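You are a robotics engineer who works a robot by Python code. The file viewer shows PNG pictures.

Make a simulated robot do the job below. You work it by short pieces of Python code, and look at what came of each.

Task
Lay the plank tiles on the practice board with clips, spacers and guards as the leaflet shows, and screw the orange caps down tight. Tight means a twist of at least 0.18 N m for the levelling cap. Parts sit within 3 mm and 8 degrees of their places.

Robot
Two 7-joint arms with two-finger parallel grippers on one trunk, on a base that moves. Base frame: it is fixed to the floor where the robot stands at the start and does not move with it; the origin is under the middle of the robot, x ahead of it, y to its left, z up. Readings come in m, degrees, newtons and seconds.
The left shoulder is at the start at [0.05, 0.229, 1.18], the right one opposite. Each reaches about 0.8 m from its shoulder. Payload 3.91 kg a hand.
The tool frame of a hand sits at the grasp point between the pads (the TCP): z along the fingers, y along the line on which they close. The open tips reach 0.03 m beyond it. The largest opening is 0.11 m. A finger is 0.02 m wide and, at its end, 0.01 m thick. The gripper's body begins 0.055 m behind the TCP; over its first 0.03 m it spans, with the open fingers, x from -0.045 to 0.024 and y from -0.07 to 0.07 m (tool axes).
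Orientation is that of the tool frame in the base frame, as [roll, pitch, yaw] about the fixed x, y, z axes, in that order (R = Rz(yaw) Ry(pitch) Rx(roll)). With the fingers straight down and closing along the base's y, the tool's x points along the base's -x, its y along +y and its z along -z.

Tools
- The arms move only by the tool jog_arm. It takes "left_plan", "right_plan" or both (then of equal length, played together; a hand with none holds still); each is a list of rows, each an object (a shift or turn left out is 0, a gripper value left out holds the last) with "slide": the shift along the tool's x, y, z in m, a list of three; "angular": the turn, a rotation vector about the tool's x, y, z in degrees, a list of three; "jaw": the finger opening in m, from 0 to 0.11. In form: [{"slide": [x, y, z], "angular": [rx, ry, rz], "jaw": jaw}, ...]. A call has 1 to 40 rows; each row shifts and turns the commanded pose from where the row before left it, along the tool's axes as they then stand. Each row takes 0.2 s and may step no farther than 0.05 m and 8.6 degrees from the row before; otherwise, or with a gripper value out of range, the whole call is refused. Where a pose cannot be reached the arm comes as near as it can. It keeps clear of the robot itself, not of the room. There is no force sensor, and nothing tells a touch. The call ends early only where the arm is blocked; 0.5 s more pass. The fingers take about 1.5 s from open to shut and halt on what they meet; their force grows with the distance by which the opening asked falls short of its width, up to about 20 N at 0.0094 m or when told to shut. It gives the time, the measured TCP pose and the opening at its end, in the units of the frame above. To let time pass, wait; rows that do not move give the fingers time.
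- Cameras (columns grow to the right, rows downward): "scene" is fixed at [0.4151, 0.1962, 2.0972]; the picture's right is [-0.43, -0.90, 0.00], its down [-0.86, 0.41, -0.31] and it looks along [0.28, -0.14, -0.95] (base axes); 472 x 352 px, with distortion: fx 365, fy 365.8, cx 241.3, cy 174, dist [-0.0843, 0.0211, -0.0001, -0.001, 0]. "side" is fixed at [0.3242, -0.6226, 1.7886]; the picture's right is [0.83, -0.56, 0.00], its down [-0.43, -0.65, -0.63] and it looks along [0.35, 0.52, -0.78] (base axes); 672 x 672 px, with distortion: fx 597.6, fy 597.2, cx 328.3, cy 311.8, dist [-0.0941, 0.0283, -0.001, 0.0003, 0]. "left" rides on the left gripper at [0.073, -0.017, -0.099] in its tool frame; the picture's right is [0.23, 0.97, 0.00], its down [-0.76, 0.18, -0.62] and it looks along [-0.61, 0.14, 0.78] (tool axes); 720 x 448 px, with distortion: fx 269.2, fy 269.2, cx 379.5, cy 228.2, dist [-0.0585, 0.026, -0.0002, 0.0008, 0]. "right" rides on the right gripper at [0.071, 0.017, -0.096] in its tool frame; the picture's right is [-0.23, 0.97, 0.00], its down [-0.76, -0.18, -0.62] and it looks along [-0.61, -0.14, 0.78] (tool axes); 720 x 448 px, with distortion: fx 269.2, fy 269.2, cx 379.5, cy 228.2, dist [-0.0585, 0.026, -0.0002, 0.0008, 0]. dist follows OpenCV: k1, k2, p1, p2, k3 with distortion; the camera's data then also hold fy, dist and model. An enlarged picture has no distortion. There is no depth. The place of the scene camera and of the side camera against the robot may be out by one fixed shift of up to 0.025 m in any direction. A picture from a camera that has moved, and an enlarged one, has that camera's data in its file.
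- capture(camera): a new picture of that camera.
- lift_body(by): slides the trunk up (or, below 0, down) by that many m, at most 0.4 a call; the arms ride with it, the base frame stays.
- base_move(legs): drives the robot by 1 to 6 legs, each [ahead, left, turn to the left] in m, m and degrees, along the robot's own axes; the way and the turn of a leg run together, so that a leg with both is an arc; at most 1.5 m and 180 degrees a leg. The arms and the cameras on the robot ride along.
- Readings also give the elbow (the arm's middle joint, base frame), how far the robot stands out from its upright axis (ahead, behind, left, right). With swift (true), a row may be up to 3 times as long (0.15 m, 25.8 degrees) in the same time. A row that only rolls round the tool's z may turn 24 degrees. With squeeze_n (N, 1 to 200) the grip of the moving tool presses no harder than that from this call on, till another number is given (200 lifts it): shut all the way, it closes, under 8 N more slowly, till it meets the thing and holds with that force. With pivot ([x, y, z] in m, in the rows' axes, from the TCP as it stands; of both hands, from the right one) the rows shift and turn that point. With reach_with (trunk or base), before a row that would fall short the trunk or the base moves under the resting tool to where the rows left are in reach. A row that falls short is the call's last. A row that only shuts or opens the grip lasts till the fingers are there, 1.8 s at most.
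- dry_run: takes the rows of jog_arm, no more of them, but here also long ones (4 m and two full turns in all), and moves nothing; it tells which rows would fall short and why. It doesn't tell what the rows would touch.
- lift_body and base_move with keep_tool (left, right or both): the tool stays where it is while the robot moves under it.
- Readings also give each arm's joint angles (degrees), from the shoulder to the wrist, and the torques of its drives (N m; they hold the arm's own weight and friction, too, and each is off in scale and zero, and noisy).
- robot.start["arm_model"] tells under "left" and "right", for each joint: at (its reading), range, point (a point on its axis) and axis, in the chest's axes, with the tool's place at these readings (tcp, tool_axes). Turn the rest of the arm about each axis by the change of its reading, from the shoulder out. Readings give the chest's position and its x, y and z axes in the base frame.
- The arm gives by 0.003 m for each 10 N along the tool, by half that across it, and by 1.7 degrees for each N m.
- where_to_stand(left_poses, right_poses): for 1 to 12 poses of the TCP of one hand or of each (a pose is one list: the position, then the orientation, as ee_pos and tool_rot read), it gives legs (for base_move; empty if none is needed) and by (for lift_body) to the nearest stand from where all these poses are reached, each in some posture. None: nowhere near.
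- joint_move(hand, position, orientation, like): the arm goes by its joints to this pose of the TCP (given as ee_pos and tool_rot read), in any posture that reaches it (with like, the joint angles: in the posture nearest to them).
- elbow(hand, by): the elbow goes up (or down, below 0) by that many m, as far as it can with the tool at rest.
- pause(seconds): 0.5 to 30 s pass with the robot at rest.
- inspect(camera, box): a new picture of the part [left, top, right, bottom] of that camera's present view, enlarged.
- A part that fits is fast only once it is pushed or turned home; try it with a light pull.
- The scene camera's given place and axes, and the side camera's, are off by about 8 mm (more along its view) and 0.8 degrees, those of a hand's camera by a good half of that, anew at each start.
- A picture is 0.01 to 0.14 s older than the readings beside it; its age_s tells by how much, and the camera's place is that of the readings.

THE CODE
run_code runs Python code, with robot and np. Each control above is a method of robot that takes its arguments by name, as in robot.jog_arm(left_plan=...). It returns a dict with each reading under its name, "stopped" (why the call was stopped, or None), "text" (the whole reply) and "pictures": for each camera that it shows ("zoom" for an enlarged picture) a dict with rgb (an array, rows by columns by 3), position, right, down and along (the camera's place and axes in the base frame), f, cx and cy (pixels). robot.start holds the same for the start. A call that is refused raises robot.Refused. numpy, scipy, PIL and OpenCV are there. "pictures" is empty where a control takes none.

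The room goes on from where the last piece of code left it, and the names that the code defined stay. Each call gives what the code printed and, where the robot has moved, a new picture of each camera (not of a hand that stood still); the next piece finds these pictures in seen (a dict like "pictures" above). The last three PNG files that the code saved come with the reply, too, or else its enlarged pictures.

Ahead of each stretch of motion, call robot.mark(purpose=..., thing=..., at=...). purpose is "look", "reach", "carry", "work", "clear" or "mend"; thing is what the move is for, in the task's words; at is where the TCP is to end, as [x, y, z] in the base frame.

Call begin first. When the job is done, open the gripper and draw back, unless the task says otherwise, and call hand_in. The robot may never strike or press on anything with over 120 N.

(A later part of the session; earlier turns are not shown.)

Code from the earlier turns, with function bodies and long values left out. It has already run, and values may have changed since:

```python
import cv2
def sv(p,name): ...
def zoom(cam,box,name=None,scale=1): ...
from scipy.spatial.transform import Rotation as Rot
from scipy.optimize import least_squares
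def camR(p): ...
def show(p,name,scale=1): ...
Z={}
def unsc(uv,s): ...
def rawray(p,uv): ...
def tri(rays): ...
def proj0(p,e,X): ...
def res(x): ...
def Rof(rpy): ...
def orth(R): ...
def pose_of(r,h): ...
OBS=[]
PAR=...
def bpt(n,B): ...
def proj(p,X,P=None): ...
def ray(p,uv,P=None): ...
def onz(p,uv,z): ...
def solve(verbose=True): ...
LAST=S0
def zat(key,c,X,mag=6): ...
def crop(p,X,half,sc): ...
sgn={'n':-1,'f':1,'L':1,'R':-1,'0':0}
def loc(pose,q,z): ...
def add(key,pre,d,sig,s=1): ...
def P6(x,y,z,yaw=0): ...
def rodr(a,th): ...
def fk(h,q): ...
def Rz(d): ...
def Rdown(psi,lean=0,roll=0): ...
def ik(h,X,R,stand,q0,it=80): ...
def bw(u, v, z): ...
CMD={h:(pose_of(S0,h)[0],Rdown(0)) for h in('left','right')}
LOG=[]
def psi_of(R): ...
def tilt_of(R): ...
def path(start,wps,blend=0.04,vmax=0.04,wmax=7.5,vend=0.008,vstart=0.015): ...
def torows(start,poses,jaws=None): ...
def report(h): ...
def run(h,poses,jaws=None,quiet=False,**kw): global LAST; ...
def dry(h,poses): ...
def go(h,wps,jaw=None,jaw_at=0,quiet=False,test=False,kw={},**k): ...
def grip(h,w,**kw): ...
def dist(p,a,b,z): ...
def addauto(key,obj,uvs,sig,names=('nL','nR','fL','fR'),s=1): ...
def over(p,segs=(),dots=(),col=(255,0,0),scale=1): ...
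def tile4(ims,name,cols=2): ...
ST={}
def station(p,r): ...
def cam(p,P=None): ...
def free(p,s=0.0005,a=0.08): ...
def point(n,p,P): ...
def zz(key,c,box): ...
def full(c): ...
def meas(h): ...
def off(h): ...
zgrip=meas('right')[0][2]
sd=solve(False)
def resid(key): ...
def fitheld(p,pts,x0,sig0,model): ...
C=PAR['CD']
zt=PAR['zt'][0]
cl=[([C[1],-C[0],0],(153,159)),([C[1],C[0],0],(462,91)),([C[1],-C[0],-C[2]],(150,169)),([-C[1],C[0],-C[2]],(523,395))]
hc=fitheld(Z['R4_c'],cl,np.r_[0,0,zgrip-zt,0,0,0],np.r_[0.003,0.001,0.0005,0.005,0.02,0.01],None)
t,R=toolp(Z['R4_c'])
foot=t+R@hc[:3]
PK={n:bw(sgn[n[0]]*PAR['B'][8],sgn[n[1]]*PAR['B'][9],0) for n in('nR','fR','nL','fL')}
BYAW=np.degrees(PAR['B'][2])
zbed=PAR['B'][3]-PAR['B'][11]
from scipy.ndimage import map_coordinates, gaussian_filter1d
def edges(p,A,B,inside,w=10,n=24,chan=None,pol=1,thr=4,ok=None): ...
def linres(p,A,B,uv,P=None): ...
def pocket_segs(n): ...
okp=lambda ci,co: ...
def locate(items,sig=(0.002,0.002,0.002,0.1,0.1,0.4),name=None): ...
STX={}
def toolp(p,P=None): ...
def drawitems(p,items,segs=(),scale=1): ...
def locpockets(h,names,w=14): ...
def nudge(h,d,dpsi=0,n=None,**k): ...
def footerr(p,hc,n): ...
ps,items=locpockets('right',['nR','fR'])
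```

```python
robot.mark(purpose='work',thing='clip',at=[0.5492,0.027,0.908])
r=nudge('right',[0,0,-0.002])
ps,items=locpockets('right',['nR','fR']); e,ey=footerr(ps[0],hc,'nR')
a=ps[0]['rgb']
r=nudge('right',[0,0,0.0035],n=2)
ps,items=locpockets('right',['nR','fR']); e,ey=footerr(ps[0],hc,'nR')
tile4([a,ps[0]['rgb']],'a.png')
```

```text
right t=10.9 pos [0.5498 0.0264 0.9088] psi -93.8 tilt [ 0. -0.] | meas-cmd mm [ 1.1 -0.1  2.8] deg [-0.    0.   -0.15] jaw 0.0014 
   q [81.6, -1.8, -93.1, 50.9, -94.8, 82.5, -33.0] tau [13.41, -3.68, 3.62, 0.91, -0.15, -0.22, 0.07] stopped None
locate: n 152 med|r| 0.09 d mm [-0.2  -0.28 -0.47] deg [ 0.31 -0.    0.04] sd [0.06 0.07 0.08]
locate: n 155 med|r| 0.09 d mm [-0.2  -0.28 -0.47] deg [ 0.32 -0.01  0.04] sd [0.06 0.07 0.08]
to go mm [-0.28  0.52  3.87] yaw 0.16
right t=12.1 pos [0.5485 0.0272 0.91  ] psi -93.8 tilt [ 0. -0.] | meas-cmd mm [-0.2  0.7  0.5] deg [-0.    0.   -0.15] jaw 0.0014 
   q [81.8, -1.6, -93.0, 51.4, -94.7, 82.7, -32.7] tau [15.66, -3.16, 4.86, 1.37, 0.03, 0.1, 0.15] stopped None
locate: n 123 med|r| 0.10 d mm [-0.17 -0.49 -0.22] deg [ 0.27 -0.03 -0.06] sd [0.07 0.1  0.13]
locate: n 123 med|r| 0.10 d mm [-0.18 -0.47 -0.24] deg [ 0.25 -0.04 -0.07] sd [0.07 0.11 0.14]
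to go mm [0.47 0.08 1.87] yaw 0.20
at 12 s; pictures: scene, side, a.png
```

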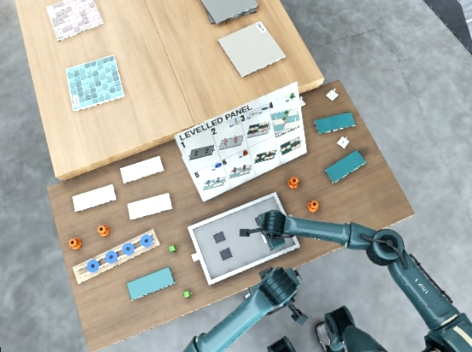

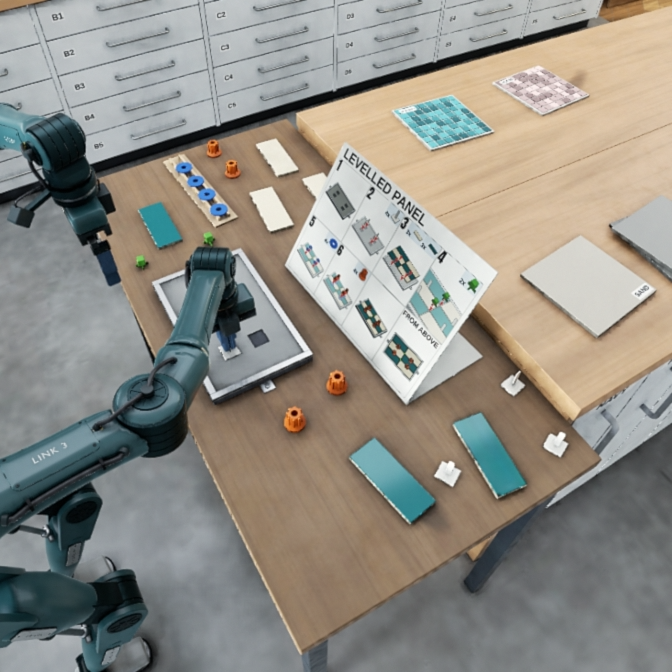

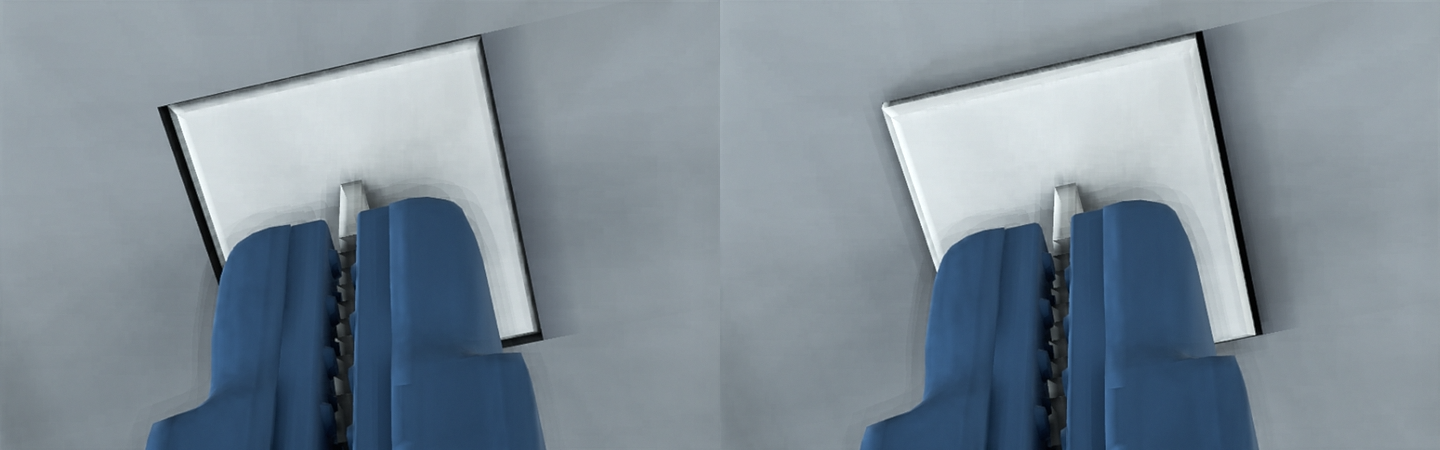

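```python
robot.mark(purpose='carry',thing='clip',at=[0.5492,0.027,0.908])
r=nudge('right',[0.0003,0,-0.0024],n=2,quiet=True)
robot.mark(purpose='clear',thing='clip',at=[0.549,0.027,1.0])
r=grip('right',0.022,quiet=True)
c=CMD['right'][0]
r=go('right',[(c+[0,0,0.06],CMD['right'][1]),(np.array([0.50,-0.08,1.01]),Rdown(-105))],blend=0.02,vend=0.02)
for X in [(0.93,-0.25),(0.9,-0.35),(0.92,-0.32),(0.88,-0.42),(0.85,-0.45),(0.93,-0.15),(0.9,-0.1),(0.95,-0.3)]:
    print(X,robot.where_to_stand(right_poses=[P6(*X,0.92,-120)])['text'].replace('\n',' '))
show(zat('t','side',np.r_[PK['nR'][:2],0.88]),'a.png')
```

```text
right t=16.5 pos [ 0.5014 -0.081   1.0111] psi -104.9 tilt [-0.15 -0.17] | meas-cmd mm [ 1.4 -1.   1.1] deg [-0.17  0.15  0.1 ] jaw 0.022 
   q [90.8, 23.7, -88.2, 85.3, -89.3, 92.3, -13.4] tau [13.95, -2.2, 6.17, 1.11, -0.06, -0.04, 0.17] stopped None
(0.93, -0.25) legs: [[0.225, 0.075, 0.0], [0.0, 0.0, 30.0]] by: 0.0
(0.9, -0.35) legs: [[0.15, -0.225, 0.0], [0.0, 0.0, 60.0]] by: 0.0
(0.92, -0.32) legs: [[0.15, -0.225, 0.0], [0.0, 0.0, 60.0]] by: 0.0
(0.88, -0.42) legs: [[0.225, -0.15, 0.0], [0.0, 0.0, 15.0]] by: 0.0
(0.85, -0.45) legs: [[0.225, -0.15, 0.0], [0.0, 0.0, 15.0]] by: 0.0
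(0.93, -0.15) legs: [[0.225, -0.075, 0.0], [0.0, 0.0, 90.0]] by: 0.0
(0.9, -0.1) legs: [[0.225, 0.075, 0.0], [0.0, 0.0, 30.0]] by: 0.0
(0.95, -0.3) legs: [[0.6, -0.75, 0.0], [0.0, 0.0, 90.0]] by: 0.0
at 16 s; pictures: scene, right, side, a.png
```

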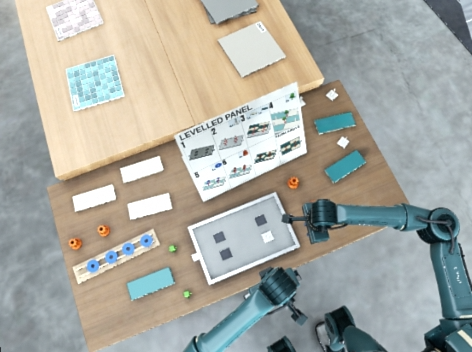

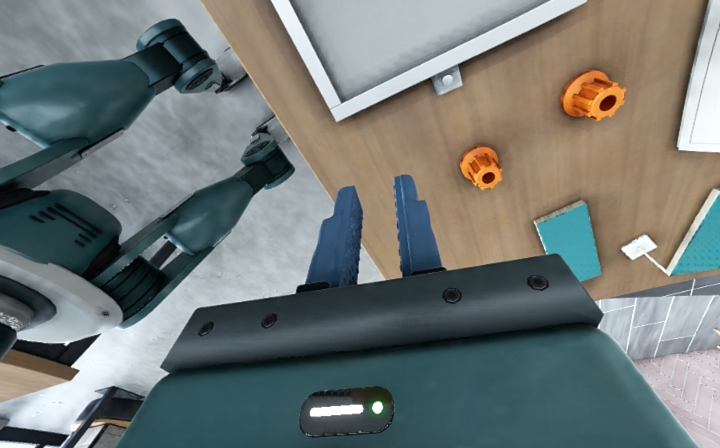

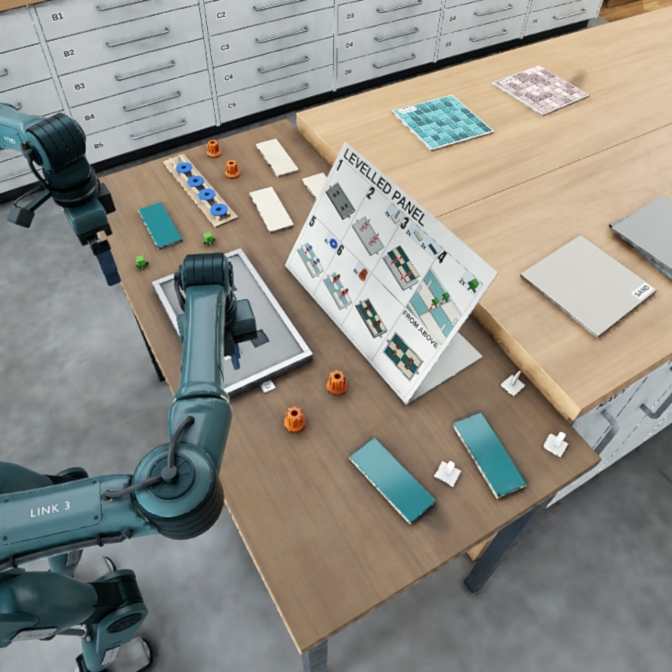

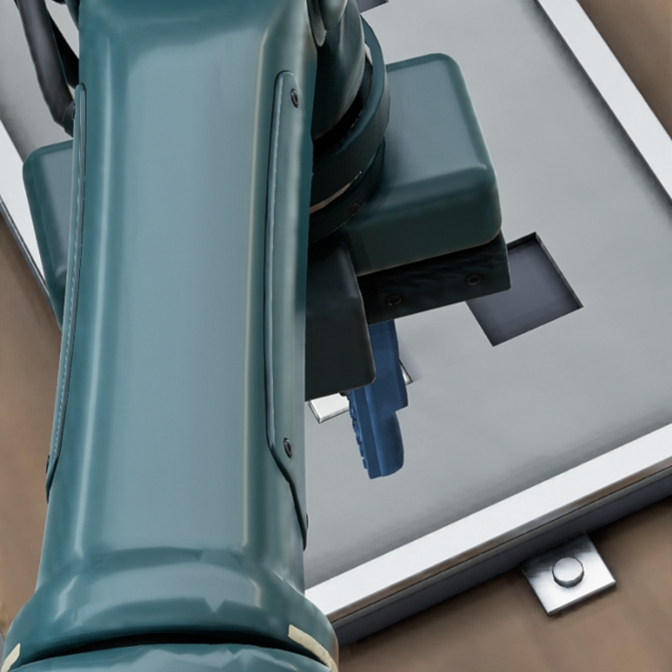

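```python
def base_to(x,y,hd,**kw):
    global LAST
    b0=np.array(LAST['robot x, y, heading'],float); b=np.r_[BASE]
    th=np.radians(hd-b[2]); d=Rz(-b[2]-np.degrees(th)/2)[:2,:2]@(np.array([x,y])-b[:2])
    if abs(th)>1e-6: d=d*(th/2)/np.sin(th/2)
    r=robot.base_move(legs=[[float(d[0]),float(d[1]),float(np.degrees(th))]],**kw); LAST=r; LOG.append(r); print(r['text'])
    BASE[:]=r['robot x, y, heading']
    for h in CMD: CMD[h]=pose_of(r,h)
    return r
BASE=np.zeros(3)
robot.mark(purpose='reach',thing='clip',at=[0.74,-0.392,0.9])
r=base_to(0.185,-0.2,52)
```

```text
time_s: 19.4
left_ee_pos: [0.3395, 0.1909, 1.1519]
left_tool_rot: [-180.0, -0.1, -128.9]
left_gripper_width: 0.1099
left_joint angles: [103.2, 34.8, -76.5, 106.2, -73.1, 106.7, -104.8]
left_joint torques: [12.45, -0.69, 5.88, -1.44, 0.02, 0.04, -0.06]
left_elbow: [0.0704, 0.2923, 1.2491]
right_ee_pos: [0.5589, 0.1466, 1.0124]
right_tool_rot: [-179.9, 0.0, 126.2]
right_gripper_width: 0.022
right_joint angles: [90.8, 23.6, -88.1, 85.3, -89.3, 92.3, -13.3]
right_joint torques: [14.29, -2.11, 6.19, 0.81, -0.08, -0.01, 0.12]
right_elbow: [0.658, -0.1369, 1.1879]
trunk travel left (down, up): [-0.405, 0.098]
robot x, y, heading: [0.182, -0.1945, 51.1]
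stands out: [0.562, 0.295, 0.454, 0.396]
chest position: [0.1814, -0.1928, 1.1851]
chest axes: [[0.628, 0.7782, -0.0003], [-0.7782, 0.628, -0.0001], [0.0001, 0.0003, 1.0]]
at 19 s; pictures: scene, right, left, side
```

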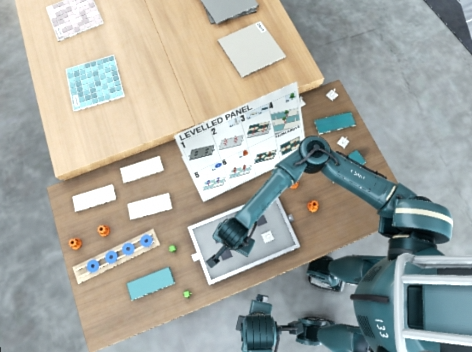

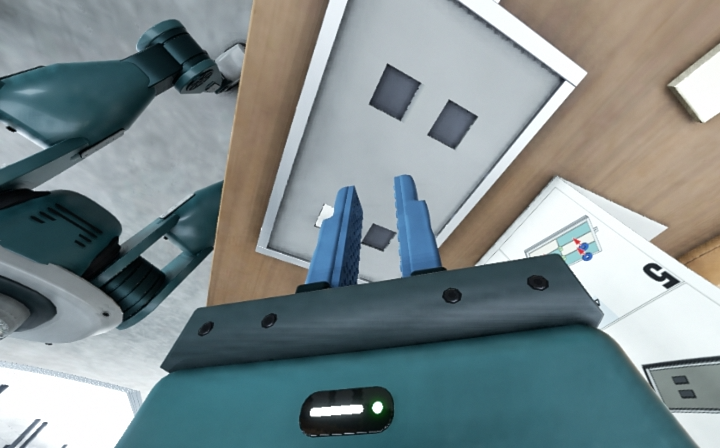

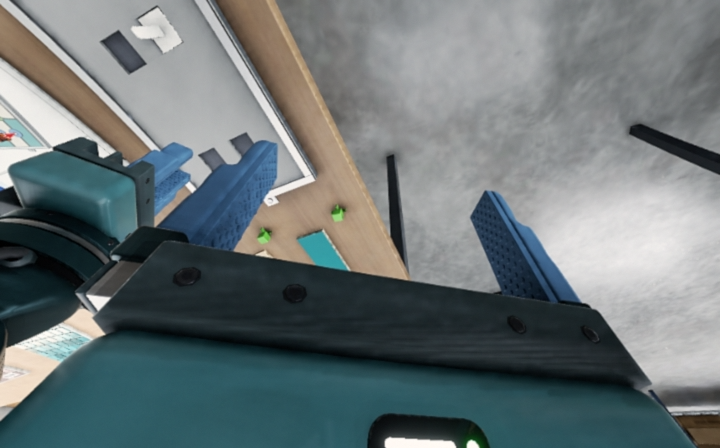

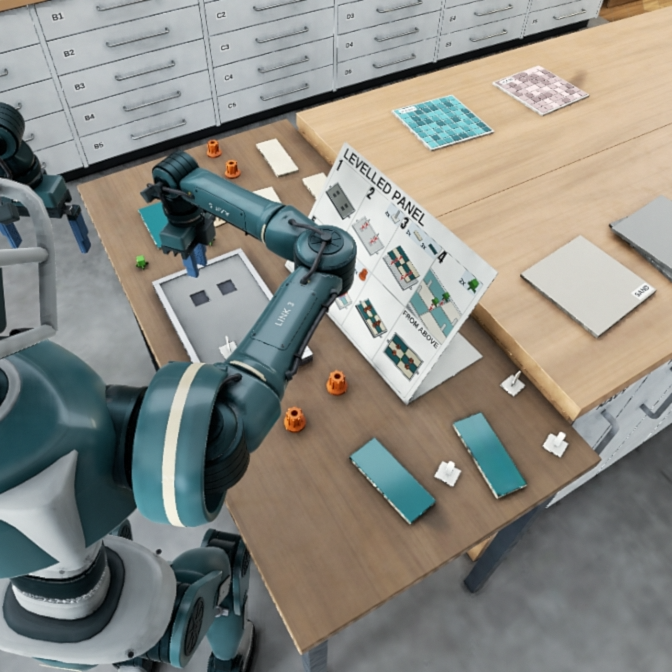

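```python
ps,items=locpockets('right',['nL','fL','fR'],w=25)
tile4([drawitems(p,items) for p in ps],'a.png',3)
CMD['right']=(CMD['right'][0],Rdown(-105+51.1)); CMD['left']=(CMD['left'][0],Rdown(51.1))
def clip_psi(k,near):
    a=np.degrees(PAR[k][2])+90; return a+180*np.round((near-a)/180)
psi=clip_psi('c2',-65); print(psi,PAR['c2'],PAR['c3'],PAR['c4'])
wp=[(np.array([0.70,-0.15,1.0]),Rdown(-60)),(np.r_[PAR['c2'][:2],0.99],Rdown(psi)),(np.r_[PAR['c2'][:2],0.94],Rdown(psi))]
go('right',wp,test=True,blend=[0.15,0.03])
```

```text
locate: n 288 med|r| 0.38 d mm [ 0.28  0.56 -1.51] deg [-0.34 -0.01 -0.11] sd [0.19 0.09 0.13]
locate: n 288 med|r| 0.36 d mm [ 0.28  0.56 -1.51] deg [-0.33 -0.01 -0.11] sd [0.19 0.09 0.13]
-65.1769598426118 [ 0.7393 -0.3913  0.4332] [ 0.9571 -0.3241 -1.4555] [ 0.932  -0.4571  0.3323]
18 rows
every row is in reach
at 19 s; pictures: scene, side
```

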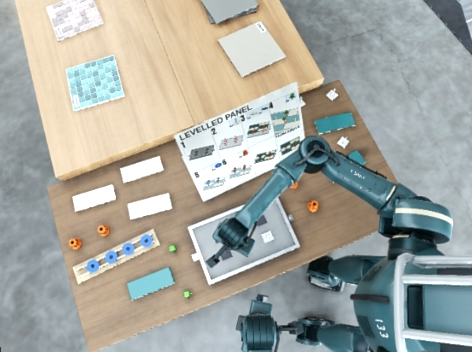

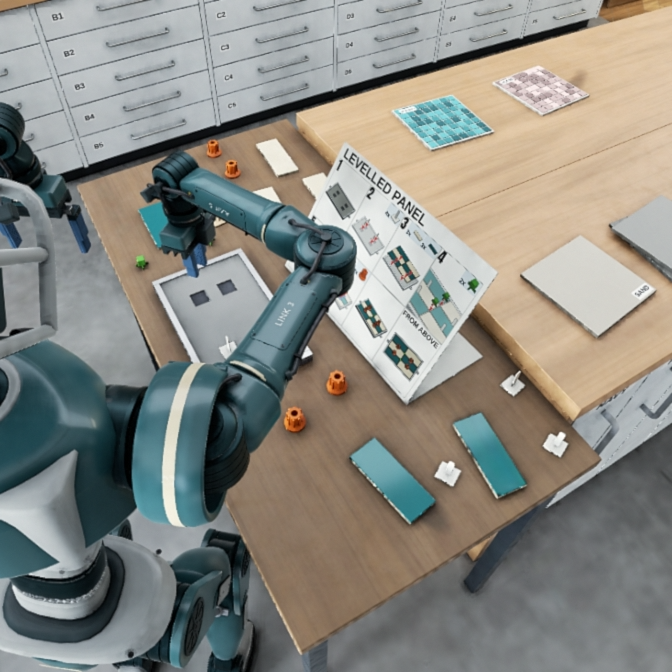

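```python
def box_sil(p,c,Rb,hx,hy,h):
    """silhouette edges of a box with bottom centre c, axes Rb (z up)"""
    o=cam(p)[0]; out=[]; q=[(-hx,hy),(hx,hy),(hx,-hy),(-hx,-hy)]; nr=[(0,1),(1,0),(0,-1),(-1,0)]
    for i in range(4):
        a,b=q[i],q[(i+1)%4]; n=Rb@np.array([*nr[i],0.]); mid=c+Rb@np.array([(a[0]+b[0])/2,(a[1]+b[1])/2,0])
        z=0 if n@(o-mid)>0 else h
        out.append((np.array([*a,z]),np.array([*b,z])))
    return out
def fitbox(ps,c,Rb,hx,hy,h,sig,chan=None,pol=1,ok=None,ws=(30,10,5),thr=5,n=24,quiet=False):
    x=np.zeros(6); s=np.r_[sig[:3],np.radians(sig[3:])]
    def W(x,q): return c+x[:3]+Rot.from_rotvec(x[3:]).as_matrix()@Rb@q
    for w in ws:
        it=[]
        for p in ps:
            for a,b in box_sil(p,c,Rb,hx,hy,h):
                it.append((p,a,b,edges(p,W(x,a),W(x,b),W(x,np.array([0,0,a[2]])),w=w,n=n,chan=chan,pol=pol,thr=thr,ok=ok)))
        f=lambda x:np.concatenate([linres(p,W(x,a),W(x,b),uv) for p,a,b,uv in it if len(uv)]+[x/s])
        so=least_squares(f,x,x_scale=0.01,loss='soft_l1',f_scale=2); so=least_squares(f,so.x,x_scale=0.01,loss='cauchy',f_scale=1.5); x=so.x
    if not quiet: print('fitbox n',[len(i[3]) for i in it],'med %.2f'%np.median(np.abs(so.fun[:-6])),'d mm',(x[:3]*1e3).round(2),'deg',np.degrees(x[3:]).round(2))
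    return c+x[:3],Rot.from_rotvec(x[3:]).as_matrix()@Rb,[(p,W(x,a),W(x,b),uv) for p,a,b,uv in it]
okc=lambda ci,co: ci.mean()>110 and co[2]<co[0]+12 and co.mean()<0.8*ci.mean()
def seeclip(h,k,c=None,Rb=None,name='a.png'):
    if c is None: c=np.r_[PAR[k][:2],zt]; Rb=Rz(np.degrees(PAR[k][2]))
    p=zat('t',h,c); C=PAR['CD']
    c,Rb,it=fitbox([p],c,Rb,C[0],C[1],C[2],(0.003,0.003,0.002,0.1,0.1,2),ok=okc)
    t,R=toolp(p); print('clip in tool mm',(R.T@(c-t)*1e3).round(2),'yaw err %.2f'%((np.degrees(np.arctan2(Rb[1,1],Rb[0,1]))-psi_of(R)+90)%180-90),'world',c)
    if name: show(drawitems(p,it),name)
    return c,Rb,p
ZG=0.8965
robot.mark(purpose='reach',thing='clip',at=[float(PAR['c2'][0]),float(PAR['c2'][1]),ZG])
wp=[(np.array([0.70,-0.15,1.0]),Rdown(-60)),(np.r_[PAR['c2'][:2],0.975],Rdown(psi)),(np.r_[PAR['c2'][:2],ZG],Rdown(psi))]
r=go('right',wp,blend=[0.15,0.03],vend=0.006)
cc,cR,p=seeclip('right','c2')
```

```text
right t=23.8 pos [ 0.7407 -0.3935  0.8963] psi -64.9 tilt [-0.04  0.09] | meas-cmd mm [ 1.4 -2.2 -0.2] deg [0.09 0.04 0.28] jaw 0.022 
   q [85.6, 118.8, -106.8, 111.9, -95.8, 70.1, -70.2] tau [0.08, -1.3, 5.87, 1.6, -0.03, 0.08, 0.11] stopped None
fitbox n [24, 12, 13, 12] med 0.07 d mm [ 1.64 -1.08 -0.4 ] deg [ 0.02  0.01 -0.01]
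clip in tool mm [ 0.86  1.25 47.8 ] yaw err -0.30 world [ 0.7409 -0.3924  0.8493]
at 24 s; pictures: scene, right, side, a.png
```

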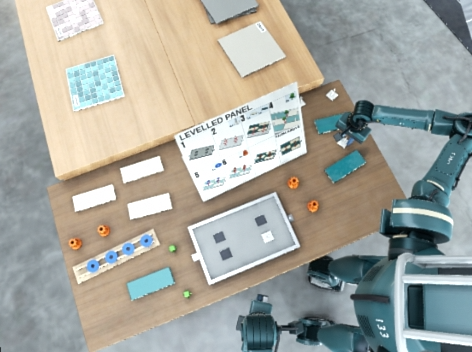

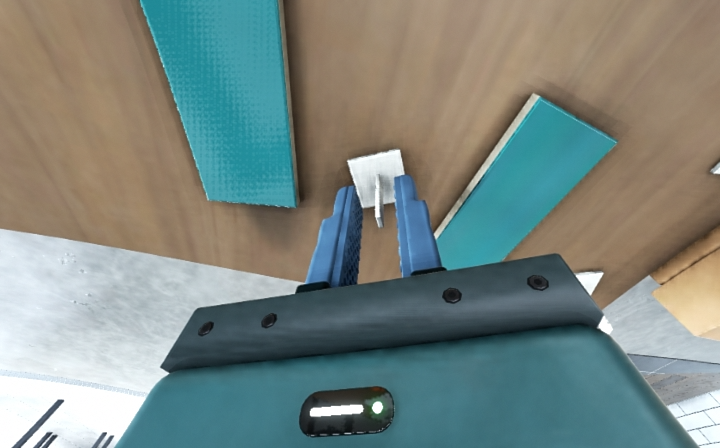

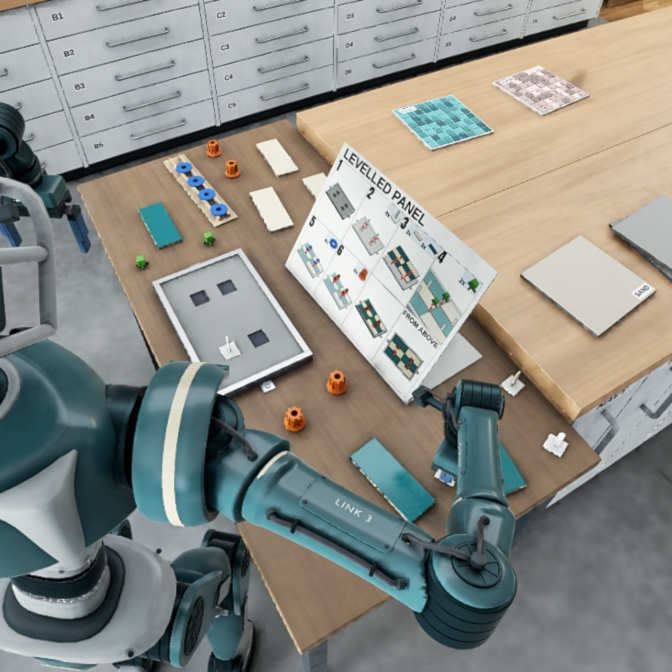

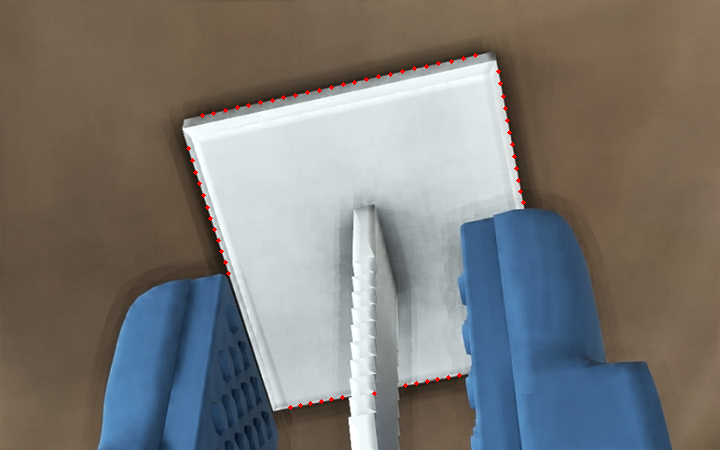

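```python
def grabclip(h,cc,cR,p):
    t,R=toolp(p); d=cc-t; d[2]=0
    T=CMD[h]; poses=[(T[0]+d,T[1])]*2
    r=run(h,poses,[None,0.0])
    dd=(R.T@(cc-t)); t,R=meas(h)
    c,Rb,p=seeclip(h,None,t+R@np.array([0,0,dd[2]]),cR,name='a.png')
    t,R=toolp(p); yaw=(np.degrees(np.arctan2(Rb[1,1],Rb[0,1]))-psi_of(R)+90)%180-90
    return np.r_[R.T@(c-t),0,0,-np.radians(yaw)]
def clip_target(hc,n,dz):
    R=Rdown(BYAW-90+np.degrees(hc[5])); return np.r_[PK[n][:2],zbed+dz]-R@hc[:3],R
hc=grabclip('right',cc,cR,p); print(hc)
tg,Rt=clip_target(hc,'fL',0.005); c=CMD['right'][0]
robot.mark(purpose='carry',thing='clip',at=[float(a) for a in tg])
wp=[(np.r_[c[:2],0.985],CMD['right'][1]),(np.array([0.68,-0.12,0.99]),Rdown(-80)),(np.r_[tg[:2],0.975],Rt),(tg,Rt)]
go('right',wp,test=True,blend=[0.04,0.15,0.03])
r=go('right',wp,blend=[0.04,0.15,0.03],vend=0.005)
ps,items=locpockets('right',['fL','nL'],w=25); e,ey=footerr(ps[0],hc,'fL')
tile4([drawitems(p,items) for p in ps],'b.png')
```

```text
right t=24.4 pos [ 0.7399 -0.3915  0.8973] psi -64.9 tilt [-0.04  0.09] | meas-cmd mm [-0.1 -1.5  0.8] deg [0.09 0.04 0.28] jaw 0.0018 
   q [85.7, 118.5, -106.7, 111.8, -95.8, 70.2, -70.0] tau [-0.22, -1.72, 5.47, 1.2, -0.02, 0.0, 0.09] stopped None
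fitbox n [23, 24, 3, 13] med 0.08 d mm [ 0.05 -0.55 -0.08] deg [0.02 0.02 0.1 ]
clip in tool mm [-0.52 -0.19 47.88] yaw err -0.17 world [ 0.7408 -0.3924  0.8498]
[-0.0005 -0.0002  0.0479  0.      0.      0.003 ]
20 rows
every row is in reach
right t=29.0 pos [0.6192 0.1767 0.9189] psi -93.3 tilt [-0.  0.] | meas-cmd mm [-0.5  0.5  0.9] deg [0.   0.   0.18] jaw 0.0017 
   q [82.1, 19.7, -89.9, 66.8, -95.9, 84.7, 11.8] tau [15.53, -2.47, 5.31, 1.05, -0.05, -0.04, 0.06] stopped None
locate: n 146 med|r| 0.14 d mm [-0.5  -1.2  -1.01] deg [ 0.34 -0.04 -0.06] sd [0.07 0.1  0.11]
locate: n 146 med|r| 0.14 d mm [-0.5  -1.2  -1.02] deg [ 0.33 -0.03 -0.06] sd [0.07 0.1  0.11]
to go mm [ 0.68  0.96 -5.54] yaw -0.13
at 29 s; pictures: scene, right, side, a.png, b.png
```

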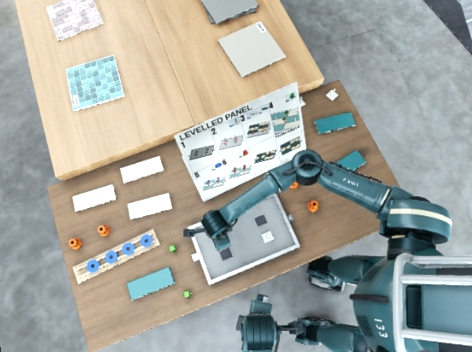

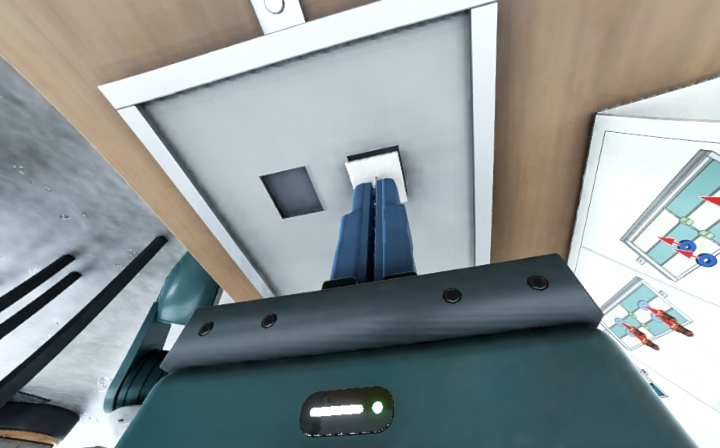

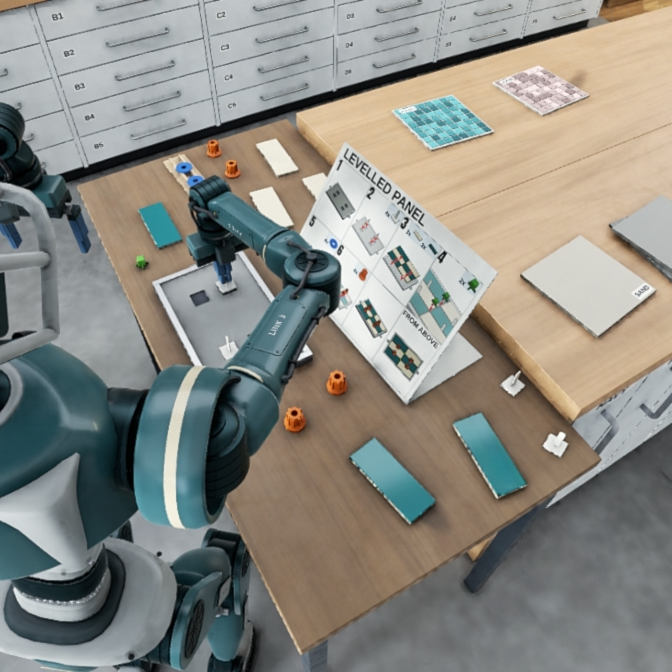

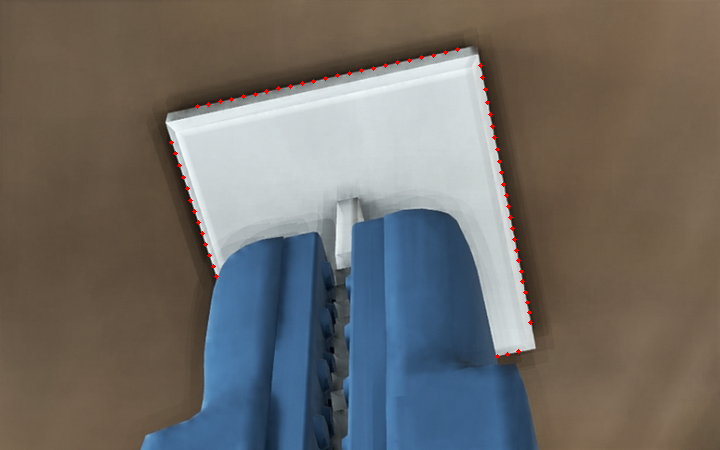

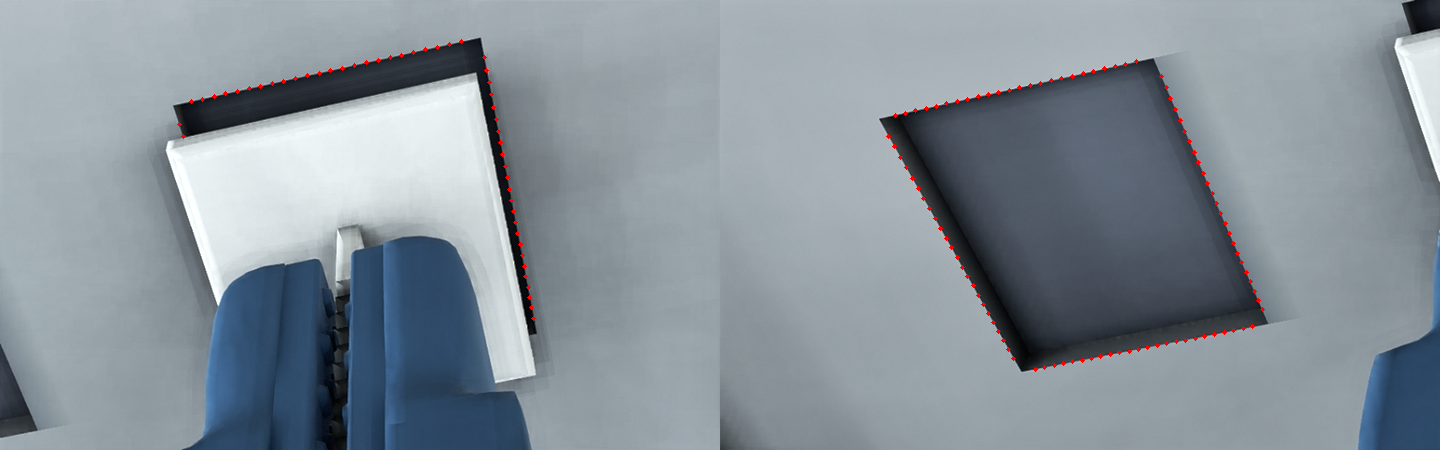

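```python
def down(h,e,ey,dz,n=3,**k):
    t,R=CMD[h]; fr=[(1,0.35),(1,0.7),(1,1)] if n==3 else [(1,0.3),(1,1)]
    return run(h,[(t+np.r_[e[0]*a,e[1]*a,dz*b],Rz(ey)@R) for a,b in fr],**k)
r=down('right',e,ey,e[2]-0.001)
ps,items=locpockets('right',['fL','nL']); e,ey=footerr(ps[0],hc,'fL')
show(ps[0],'a.png')
```

```text
right t=29.8 pos [0.6193 0.1779 0.9128] psi -93.3 tilt [ 0.1  -0.01] | meas-cmd mm [-1.   0.7  1.3] deg [-0.01 -0.1   0.31] jaw 0.0017 
   q [81.5, 19.4, -90.1, 66.1, -96.2, 84.0, 11.5] tau [14.91, -2.57, 4.92, 1.55, -0.12, -0.15, 0.15] stopped None
locate: n 120 med|r| 0.08 d mm [-0.62 -1.17 -0.6 ] deg [ 0.22  0.02 -0.04] sd [0.06 0.13 0.11]
locate: n 120 med|r| 0.08 d mm [-0.62 -1.17 -0.6 ] deg [ 0.22  0.02 -0.04] sd [0.06 0.13 0.11]
to go mm [ 0.36 -0.05  0.72] yaw -0.12
at 30 s; pictures: scene, right, side, a.png
```

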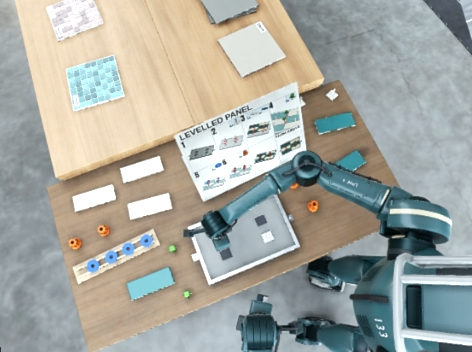

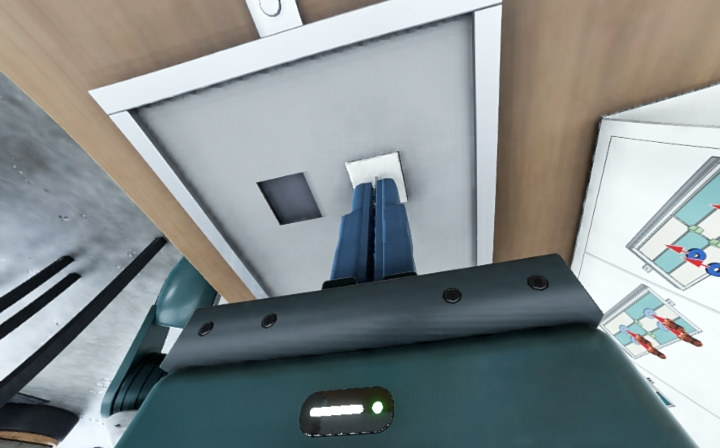

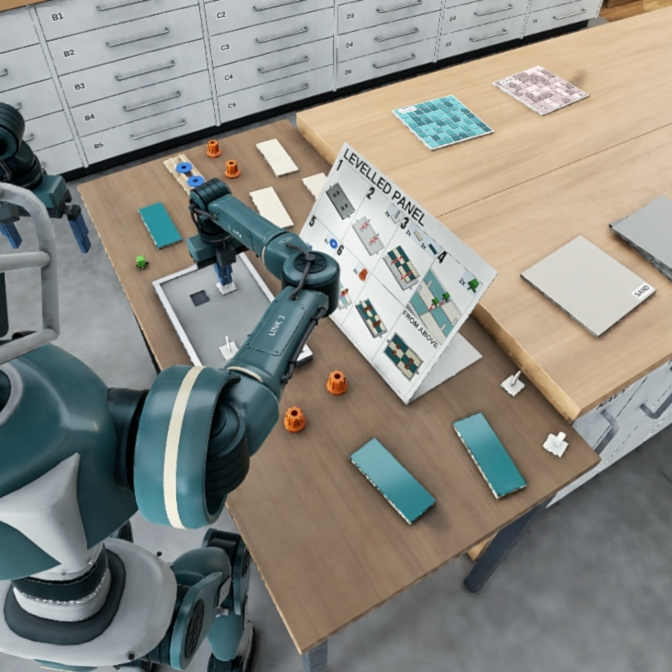

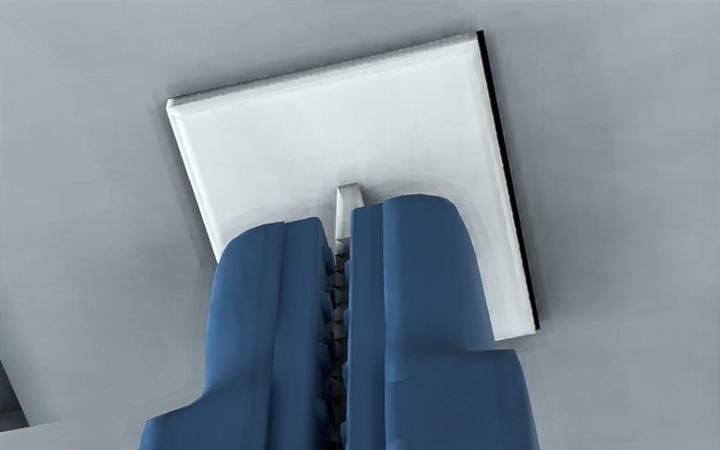

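```python
r=down('right',[0.0004,-0.0001],0,-0.0037)
ps,items=locpockets('right',['fL','nL']); e,ey=footerr(ps[0],hc,'fL')
show(ps[0],'a.png')
```

```text
right t=30.6 pos [0.6198 0.1767 0.9104] psi -93.4 tilt [ 0. -0.] | meas-cmd mm [-0.9 -0.4  2.6] deg [0.   0.   0.21] jaw 0.0017 
   q [81.2, 19.2, -90.2, 65.6, -96.3, 83.7, 11.2] tau [14.29, -2.81, 4.98, 0.71, -0.3, -0.17, 0.03] stopped None
locate: n 134 med|r| 0.12 d mm [ 0.15 -1.43 -0.85] deg [ 0.29 -0.02 -0.06] sd [0.05 0.11 0.1 ]
locate: n 134 med|r| 0.11 d mm [ 0.15 -1.43 -0.84] deg [ 0.29 -0.02 -0.06] sd [0.05 0.12 0.1 ]
to go mm [-0.28  0.09  4.04] yaw -0.04
at 31 s; pictures: scene, right, side, a.png
```

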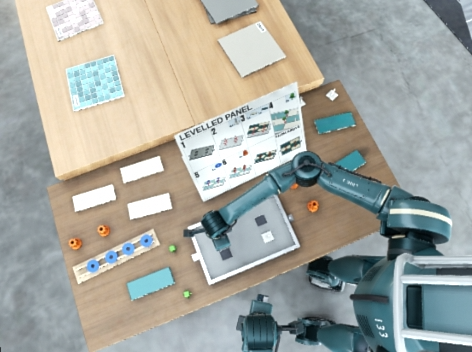

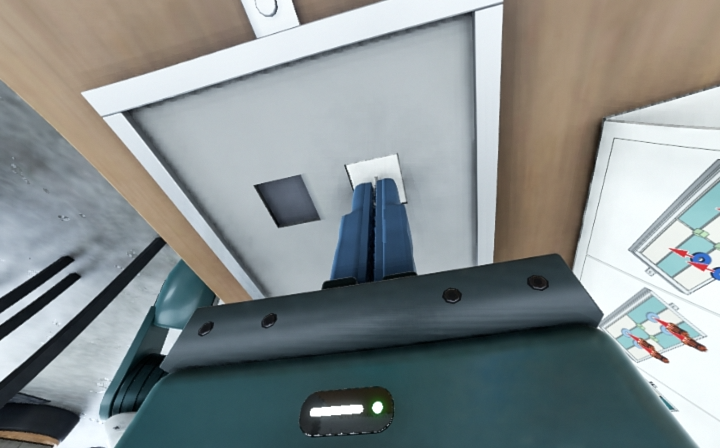

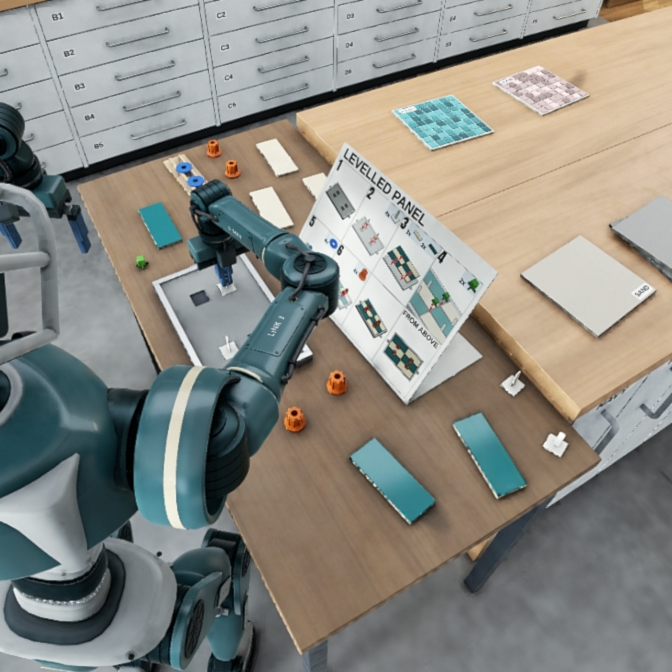

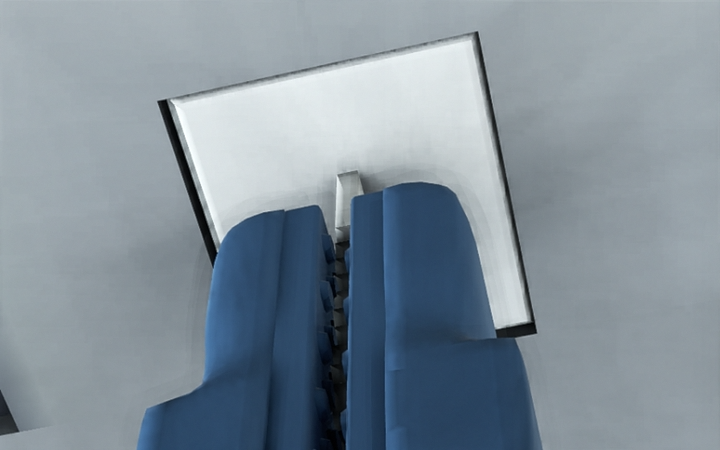

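```python
robot.mark(purpose='clear',thing='clip',at=[0.62,0.176,0.98])
r=grip('right',0.022,quiet=True)
psi=clip_psi('c4',-71); X=PAR['c4'][:2]+[0.001,0.0005]; c=CMD['right'][0]
robot.mark(purpose='reach',thing='clip',at=[float(X[0]),float(X[1]),ZG])
wp=[(np.r_[c[:2],0.98],CMD['right'][1]),(np.array([0.68,-0.15,0.98]),Rdown(-85)),(np.array([0.76,-0.43,0.98]),Rdown(-76)),(np.r_[X,0.965],Rdown(psi)),(np.r_[X,ZG],Rdown(psi))]
go('right',wp,test=True,blend=[0.03,0.15,0.08,0.03])
r=go('right',wp,blend=[0.03,0.15,0.08,0.03],vend=0.006)
cc,cR,p=seeclip('right','c4')
```

```text
26 rows
every row is in reach
right t=36.7 pos [ 0.9306 -0.4556  0.8972] psi -71.2 tilt [ 0.13 -0.06] | meas-cmd mm [-2.4  1.   0.7] deg [-0.06 -0.13 -0.24] jaw 0.0217 
   q [75.5, 90.2, -98.2, 50.0, -75.0, 72.7, -100.2] tau [4.12, 1.56, 4.53, -0.49, -0.09, 0.01, 0.16] stopped None
fitbox n [24, 9, 12, 24] med 0.05 d mm [ 1.92 -1.51 -0.65] deg [ 0.03  0.01 -0.14]
clip in tool mm [-3.15  1.5  47.81] yaw err 0.08 world [ 0.9339 -0.4586  0.849 ]
at 37 s; pictures: scene, right, side, a.png
```

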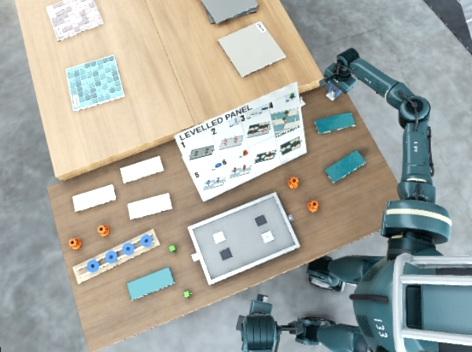

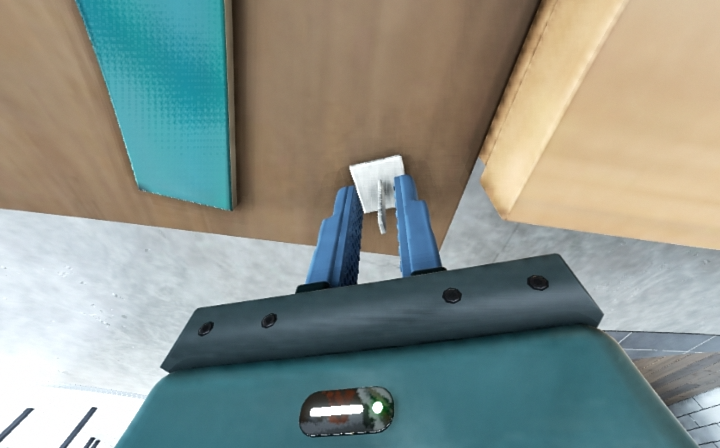

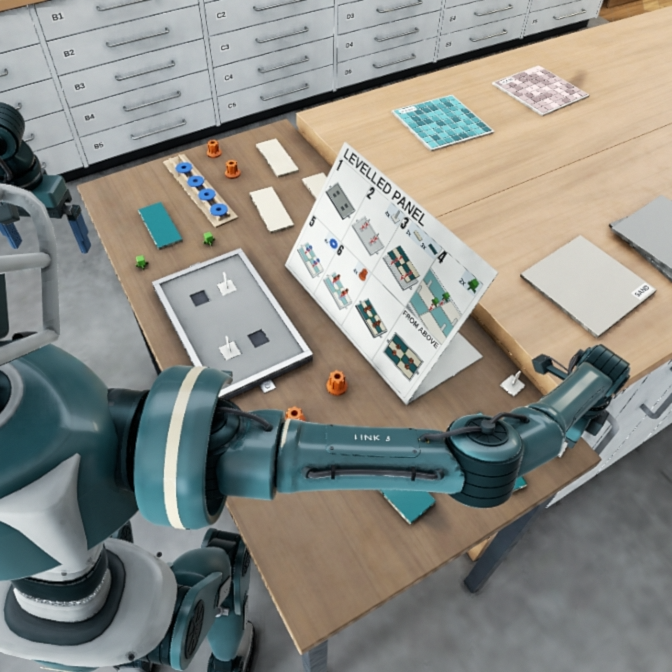

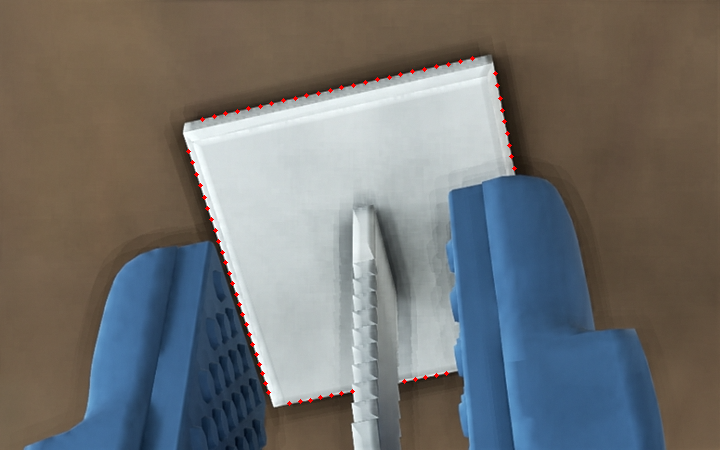

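```python
hc=grabclip('right',cc,cR,p); print(hc)
tg,Rt=clip_target(hc,'nL',0.004); tg+=[0.0005,0.0008,0]; c=CMD['right'][0]
robot.mark(purpose='carry',thing='clip',at=[float(a) for a in tg])
wp=[(np.r_[c[:2],0.985],CMD['right'][1]),(np.array([0.76,-0.43,0.985]),Rdown(-76)),(np.array([0.66,-0.14,0.985]),Rdown(-85)),(np.r_[tg[:2],0.98],Rt),(tg,Rt)]
r=go('right',wp,blend=[0.03,0.08,0.15,0.025],vend=0.005)
ps,items=locpockets('right',['nL','fL'],w=20); e,ey=footerr(ps[0],hc,'nL')
tile4([drawitems(p,items) for p in ps],'a.png')
```

```text
right t=37.6 pos [ 0.9343 -0.4578  0.897 ] psi -70.5 tilt [ 0.22 -0.03] | meas-cmd mm [-1.3  1.3  0.5] deg [-0.03 -0.22  0.46] jaw 0.0016 
   q [75.2, 89.4, -98.2, 48.0, -74.4, 72.9, -102.0] tau [4.44, 2.32, 3.93, -0.7, -0.04, -0.01, 0.13] stopped None
fitbox n [24, 24, 3, 14] med 0.08 d mm [-0.31  0.33  0.13] deg [0.02 0.   0.53]
clip in tool mm [ 0.42 -0.18 47.68] yaw err -0.02 world [ 0.9349 -0.4582  0.85  ]
[ 0.0004 -0.0002  0.0477  0.      0.      0.0003]
right t=43.6 pos [0.5591 0.1769 0.9141] psi -93.4 tilt [-0.2   0.01] | meas-cmd mm [-0.5 -3.1 -2.7] deg [0.01 0.2  0.24] jaw 0.0016 
   q [82.6, 17.0, -93.1, 73.9, -95.2, 83.0, 21.9] tau [15.33, -2.3, 6.1, 1.19, 0.06, 0.1, 0.11] stopped None
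locate: n 96 med|r| 0.10 d mm [ 0.08 -0.2  -0.54] deg [0.08 0.01 0.03] sd [0.08 0.11 0.16]
locate: n 97 med|r| 0.09 d mm [ 0.07 -0.22 -0.55] deg [0.1  0.01 0.02] sd [0.08 0.11 0.15]
to go mm [ 0.08  2.01 -1.4 ] yaw -0.25
at 44 s; pictures: scene, right, side, a.png
```

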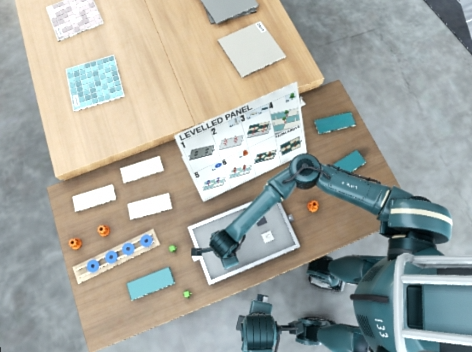

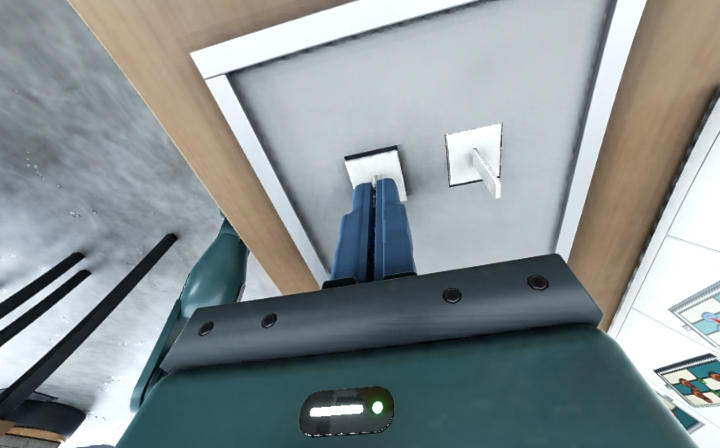

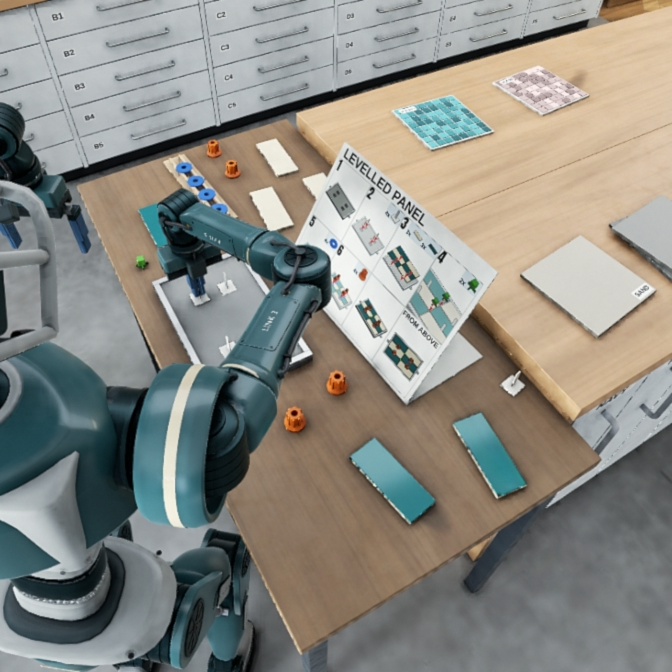

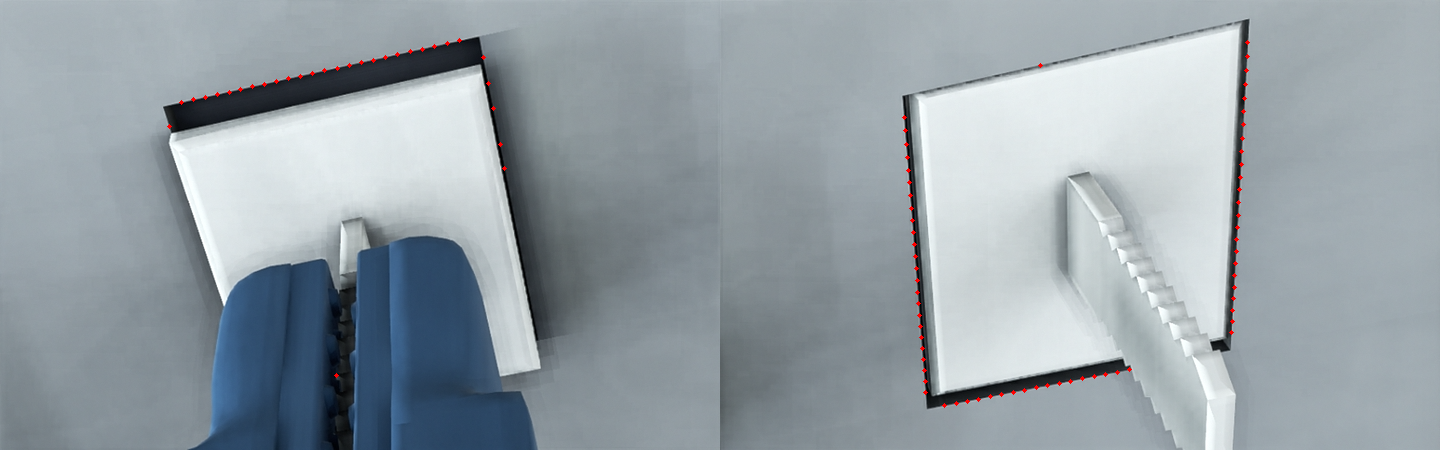

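```python
r=down('right',[0.0,0.0017],-0.1,-0.001,n=2)
ps,items=locpockets('right',['nL','fL']); e,ey=footerr(ps[0],hc,'nL')
show(ps[0],'a.png')
```

```text
right t=44.2 pos [0.56   0.1801 0.9139] psi -93.4 tilt [-0.2   0.01] | meas-cmd mm [ 0.4 -1.6 -1.9] deg [0.01 0.2  0.34] jaw 0.0016 
   q [82.7, 16.7, -93.0, 73.4, -95.2, 83.1, 21.7] tau [14.72, -3.3, 5.81, 0.87, -0.05, 0.01, 0.07] stopped None
locate: n 100 med|r| 0.12 d mm [-0.07 -1.19  0.3 ] deg [ 0.09  0.03 -0.  ] sd [0.09 0.11 0.16]
locate: n 103 med|r| 0.10 d mm [-0.06 -1.19  0.31] deg [0.09 0.03 0.  ] sd [0.09 0.11 0.16]
to go mm [ 0.07  0.29 -1.97] yaw -0.27
at 44 s; pictures: scene, side, a.png
```

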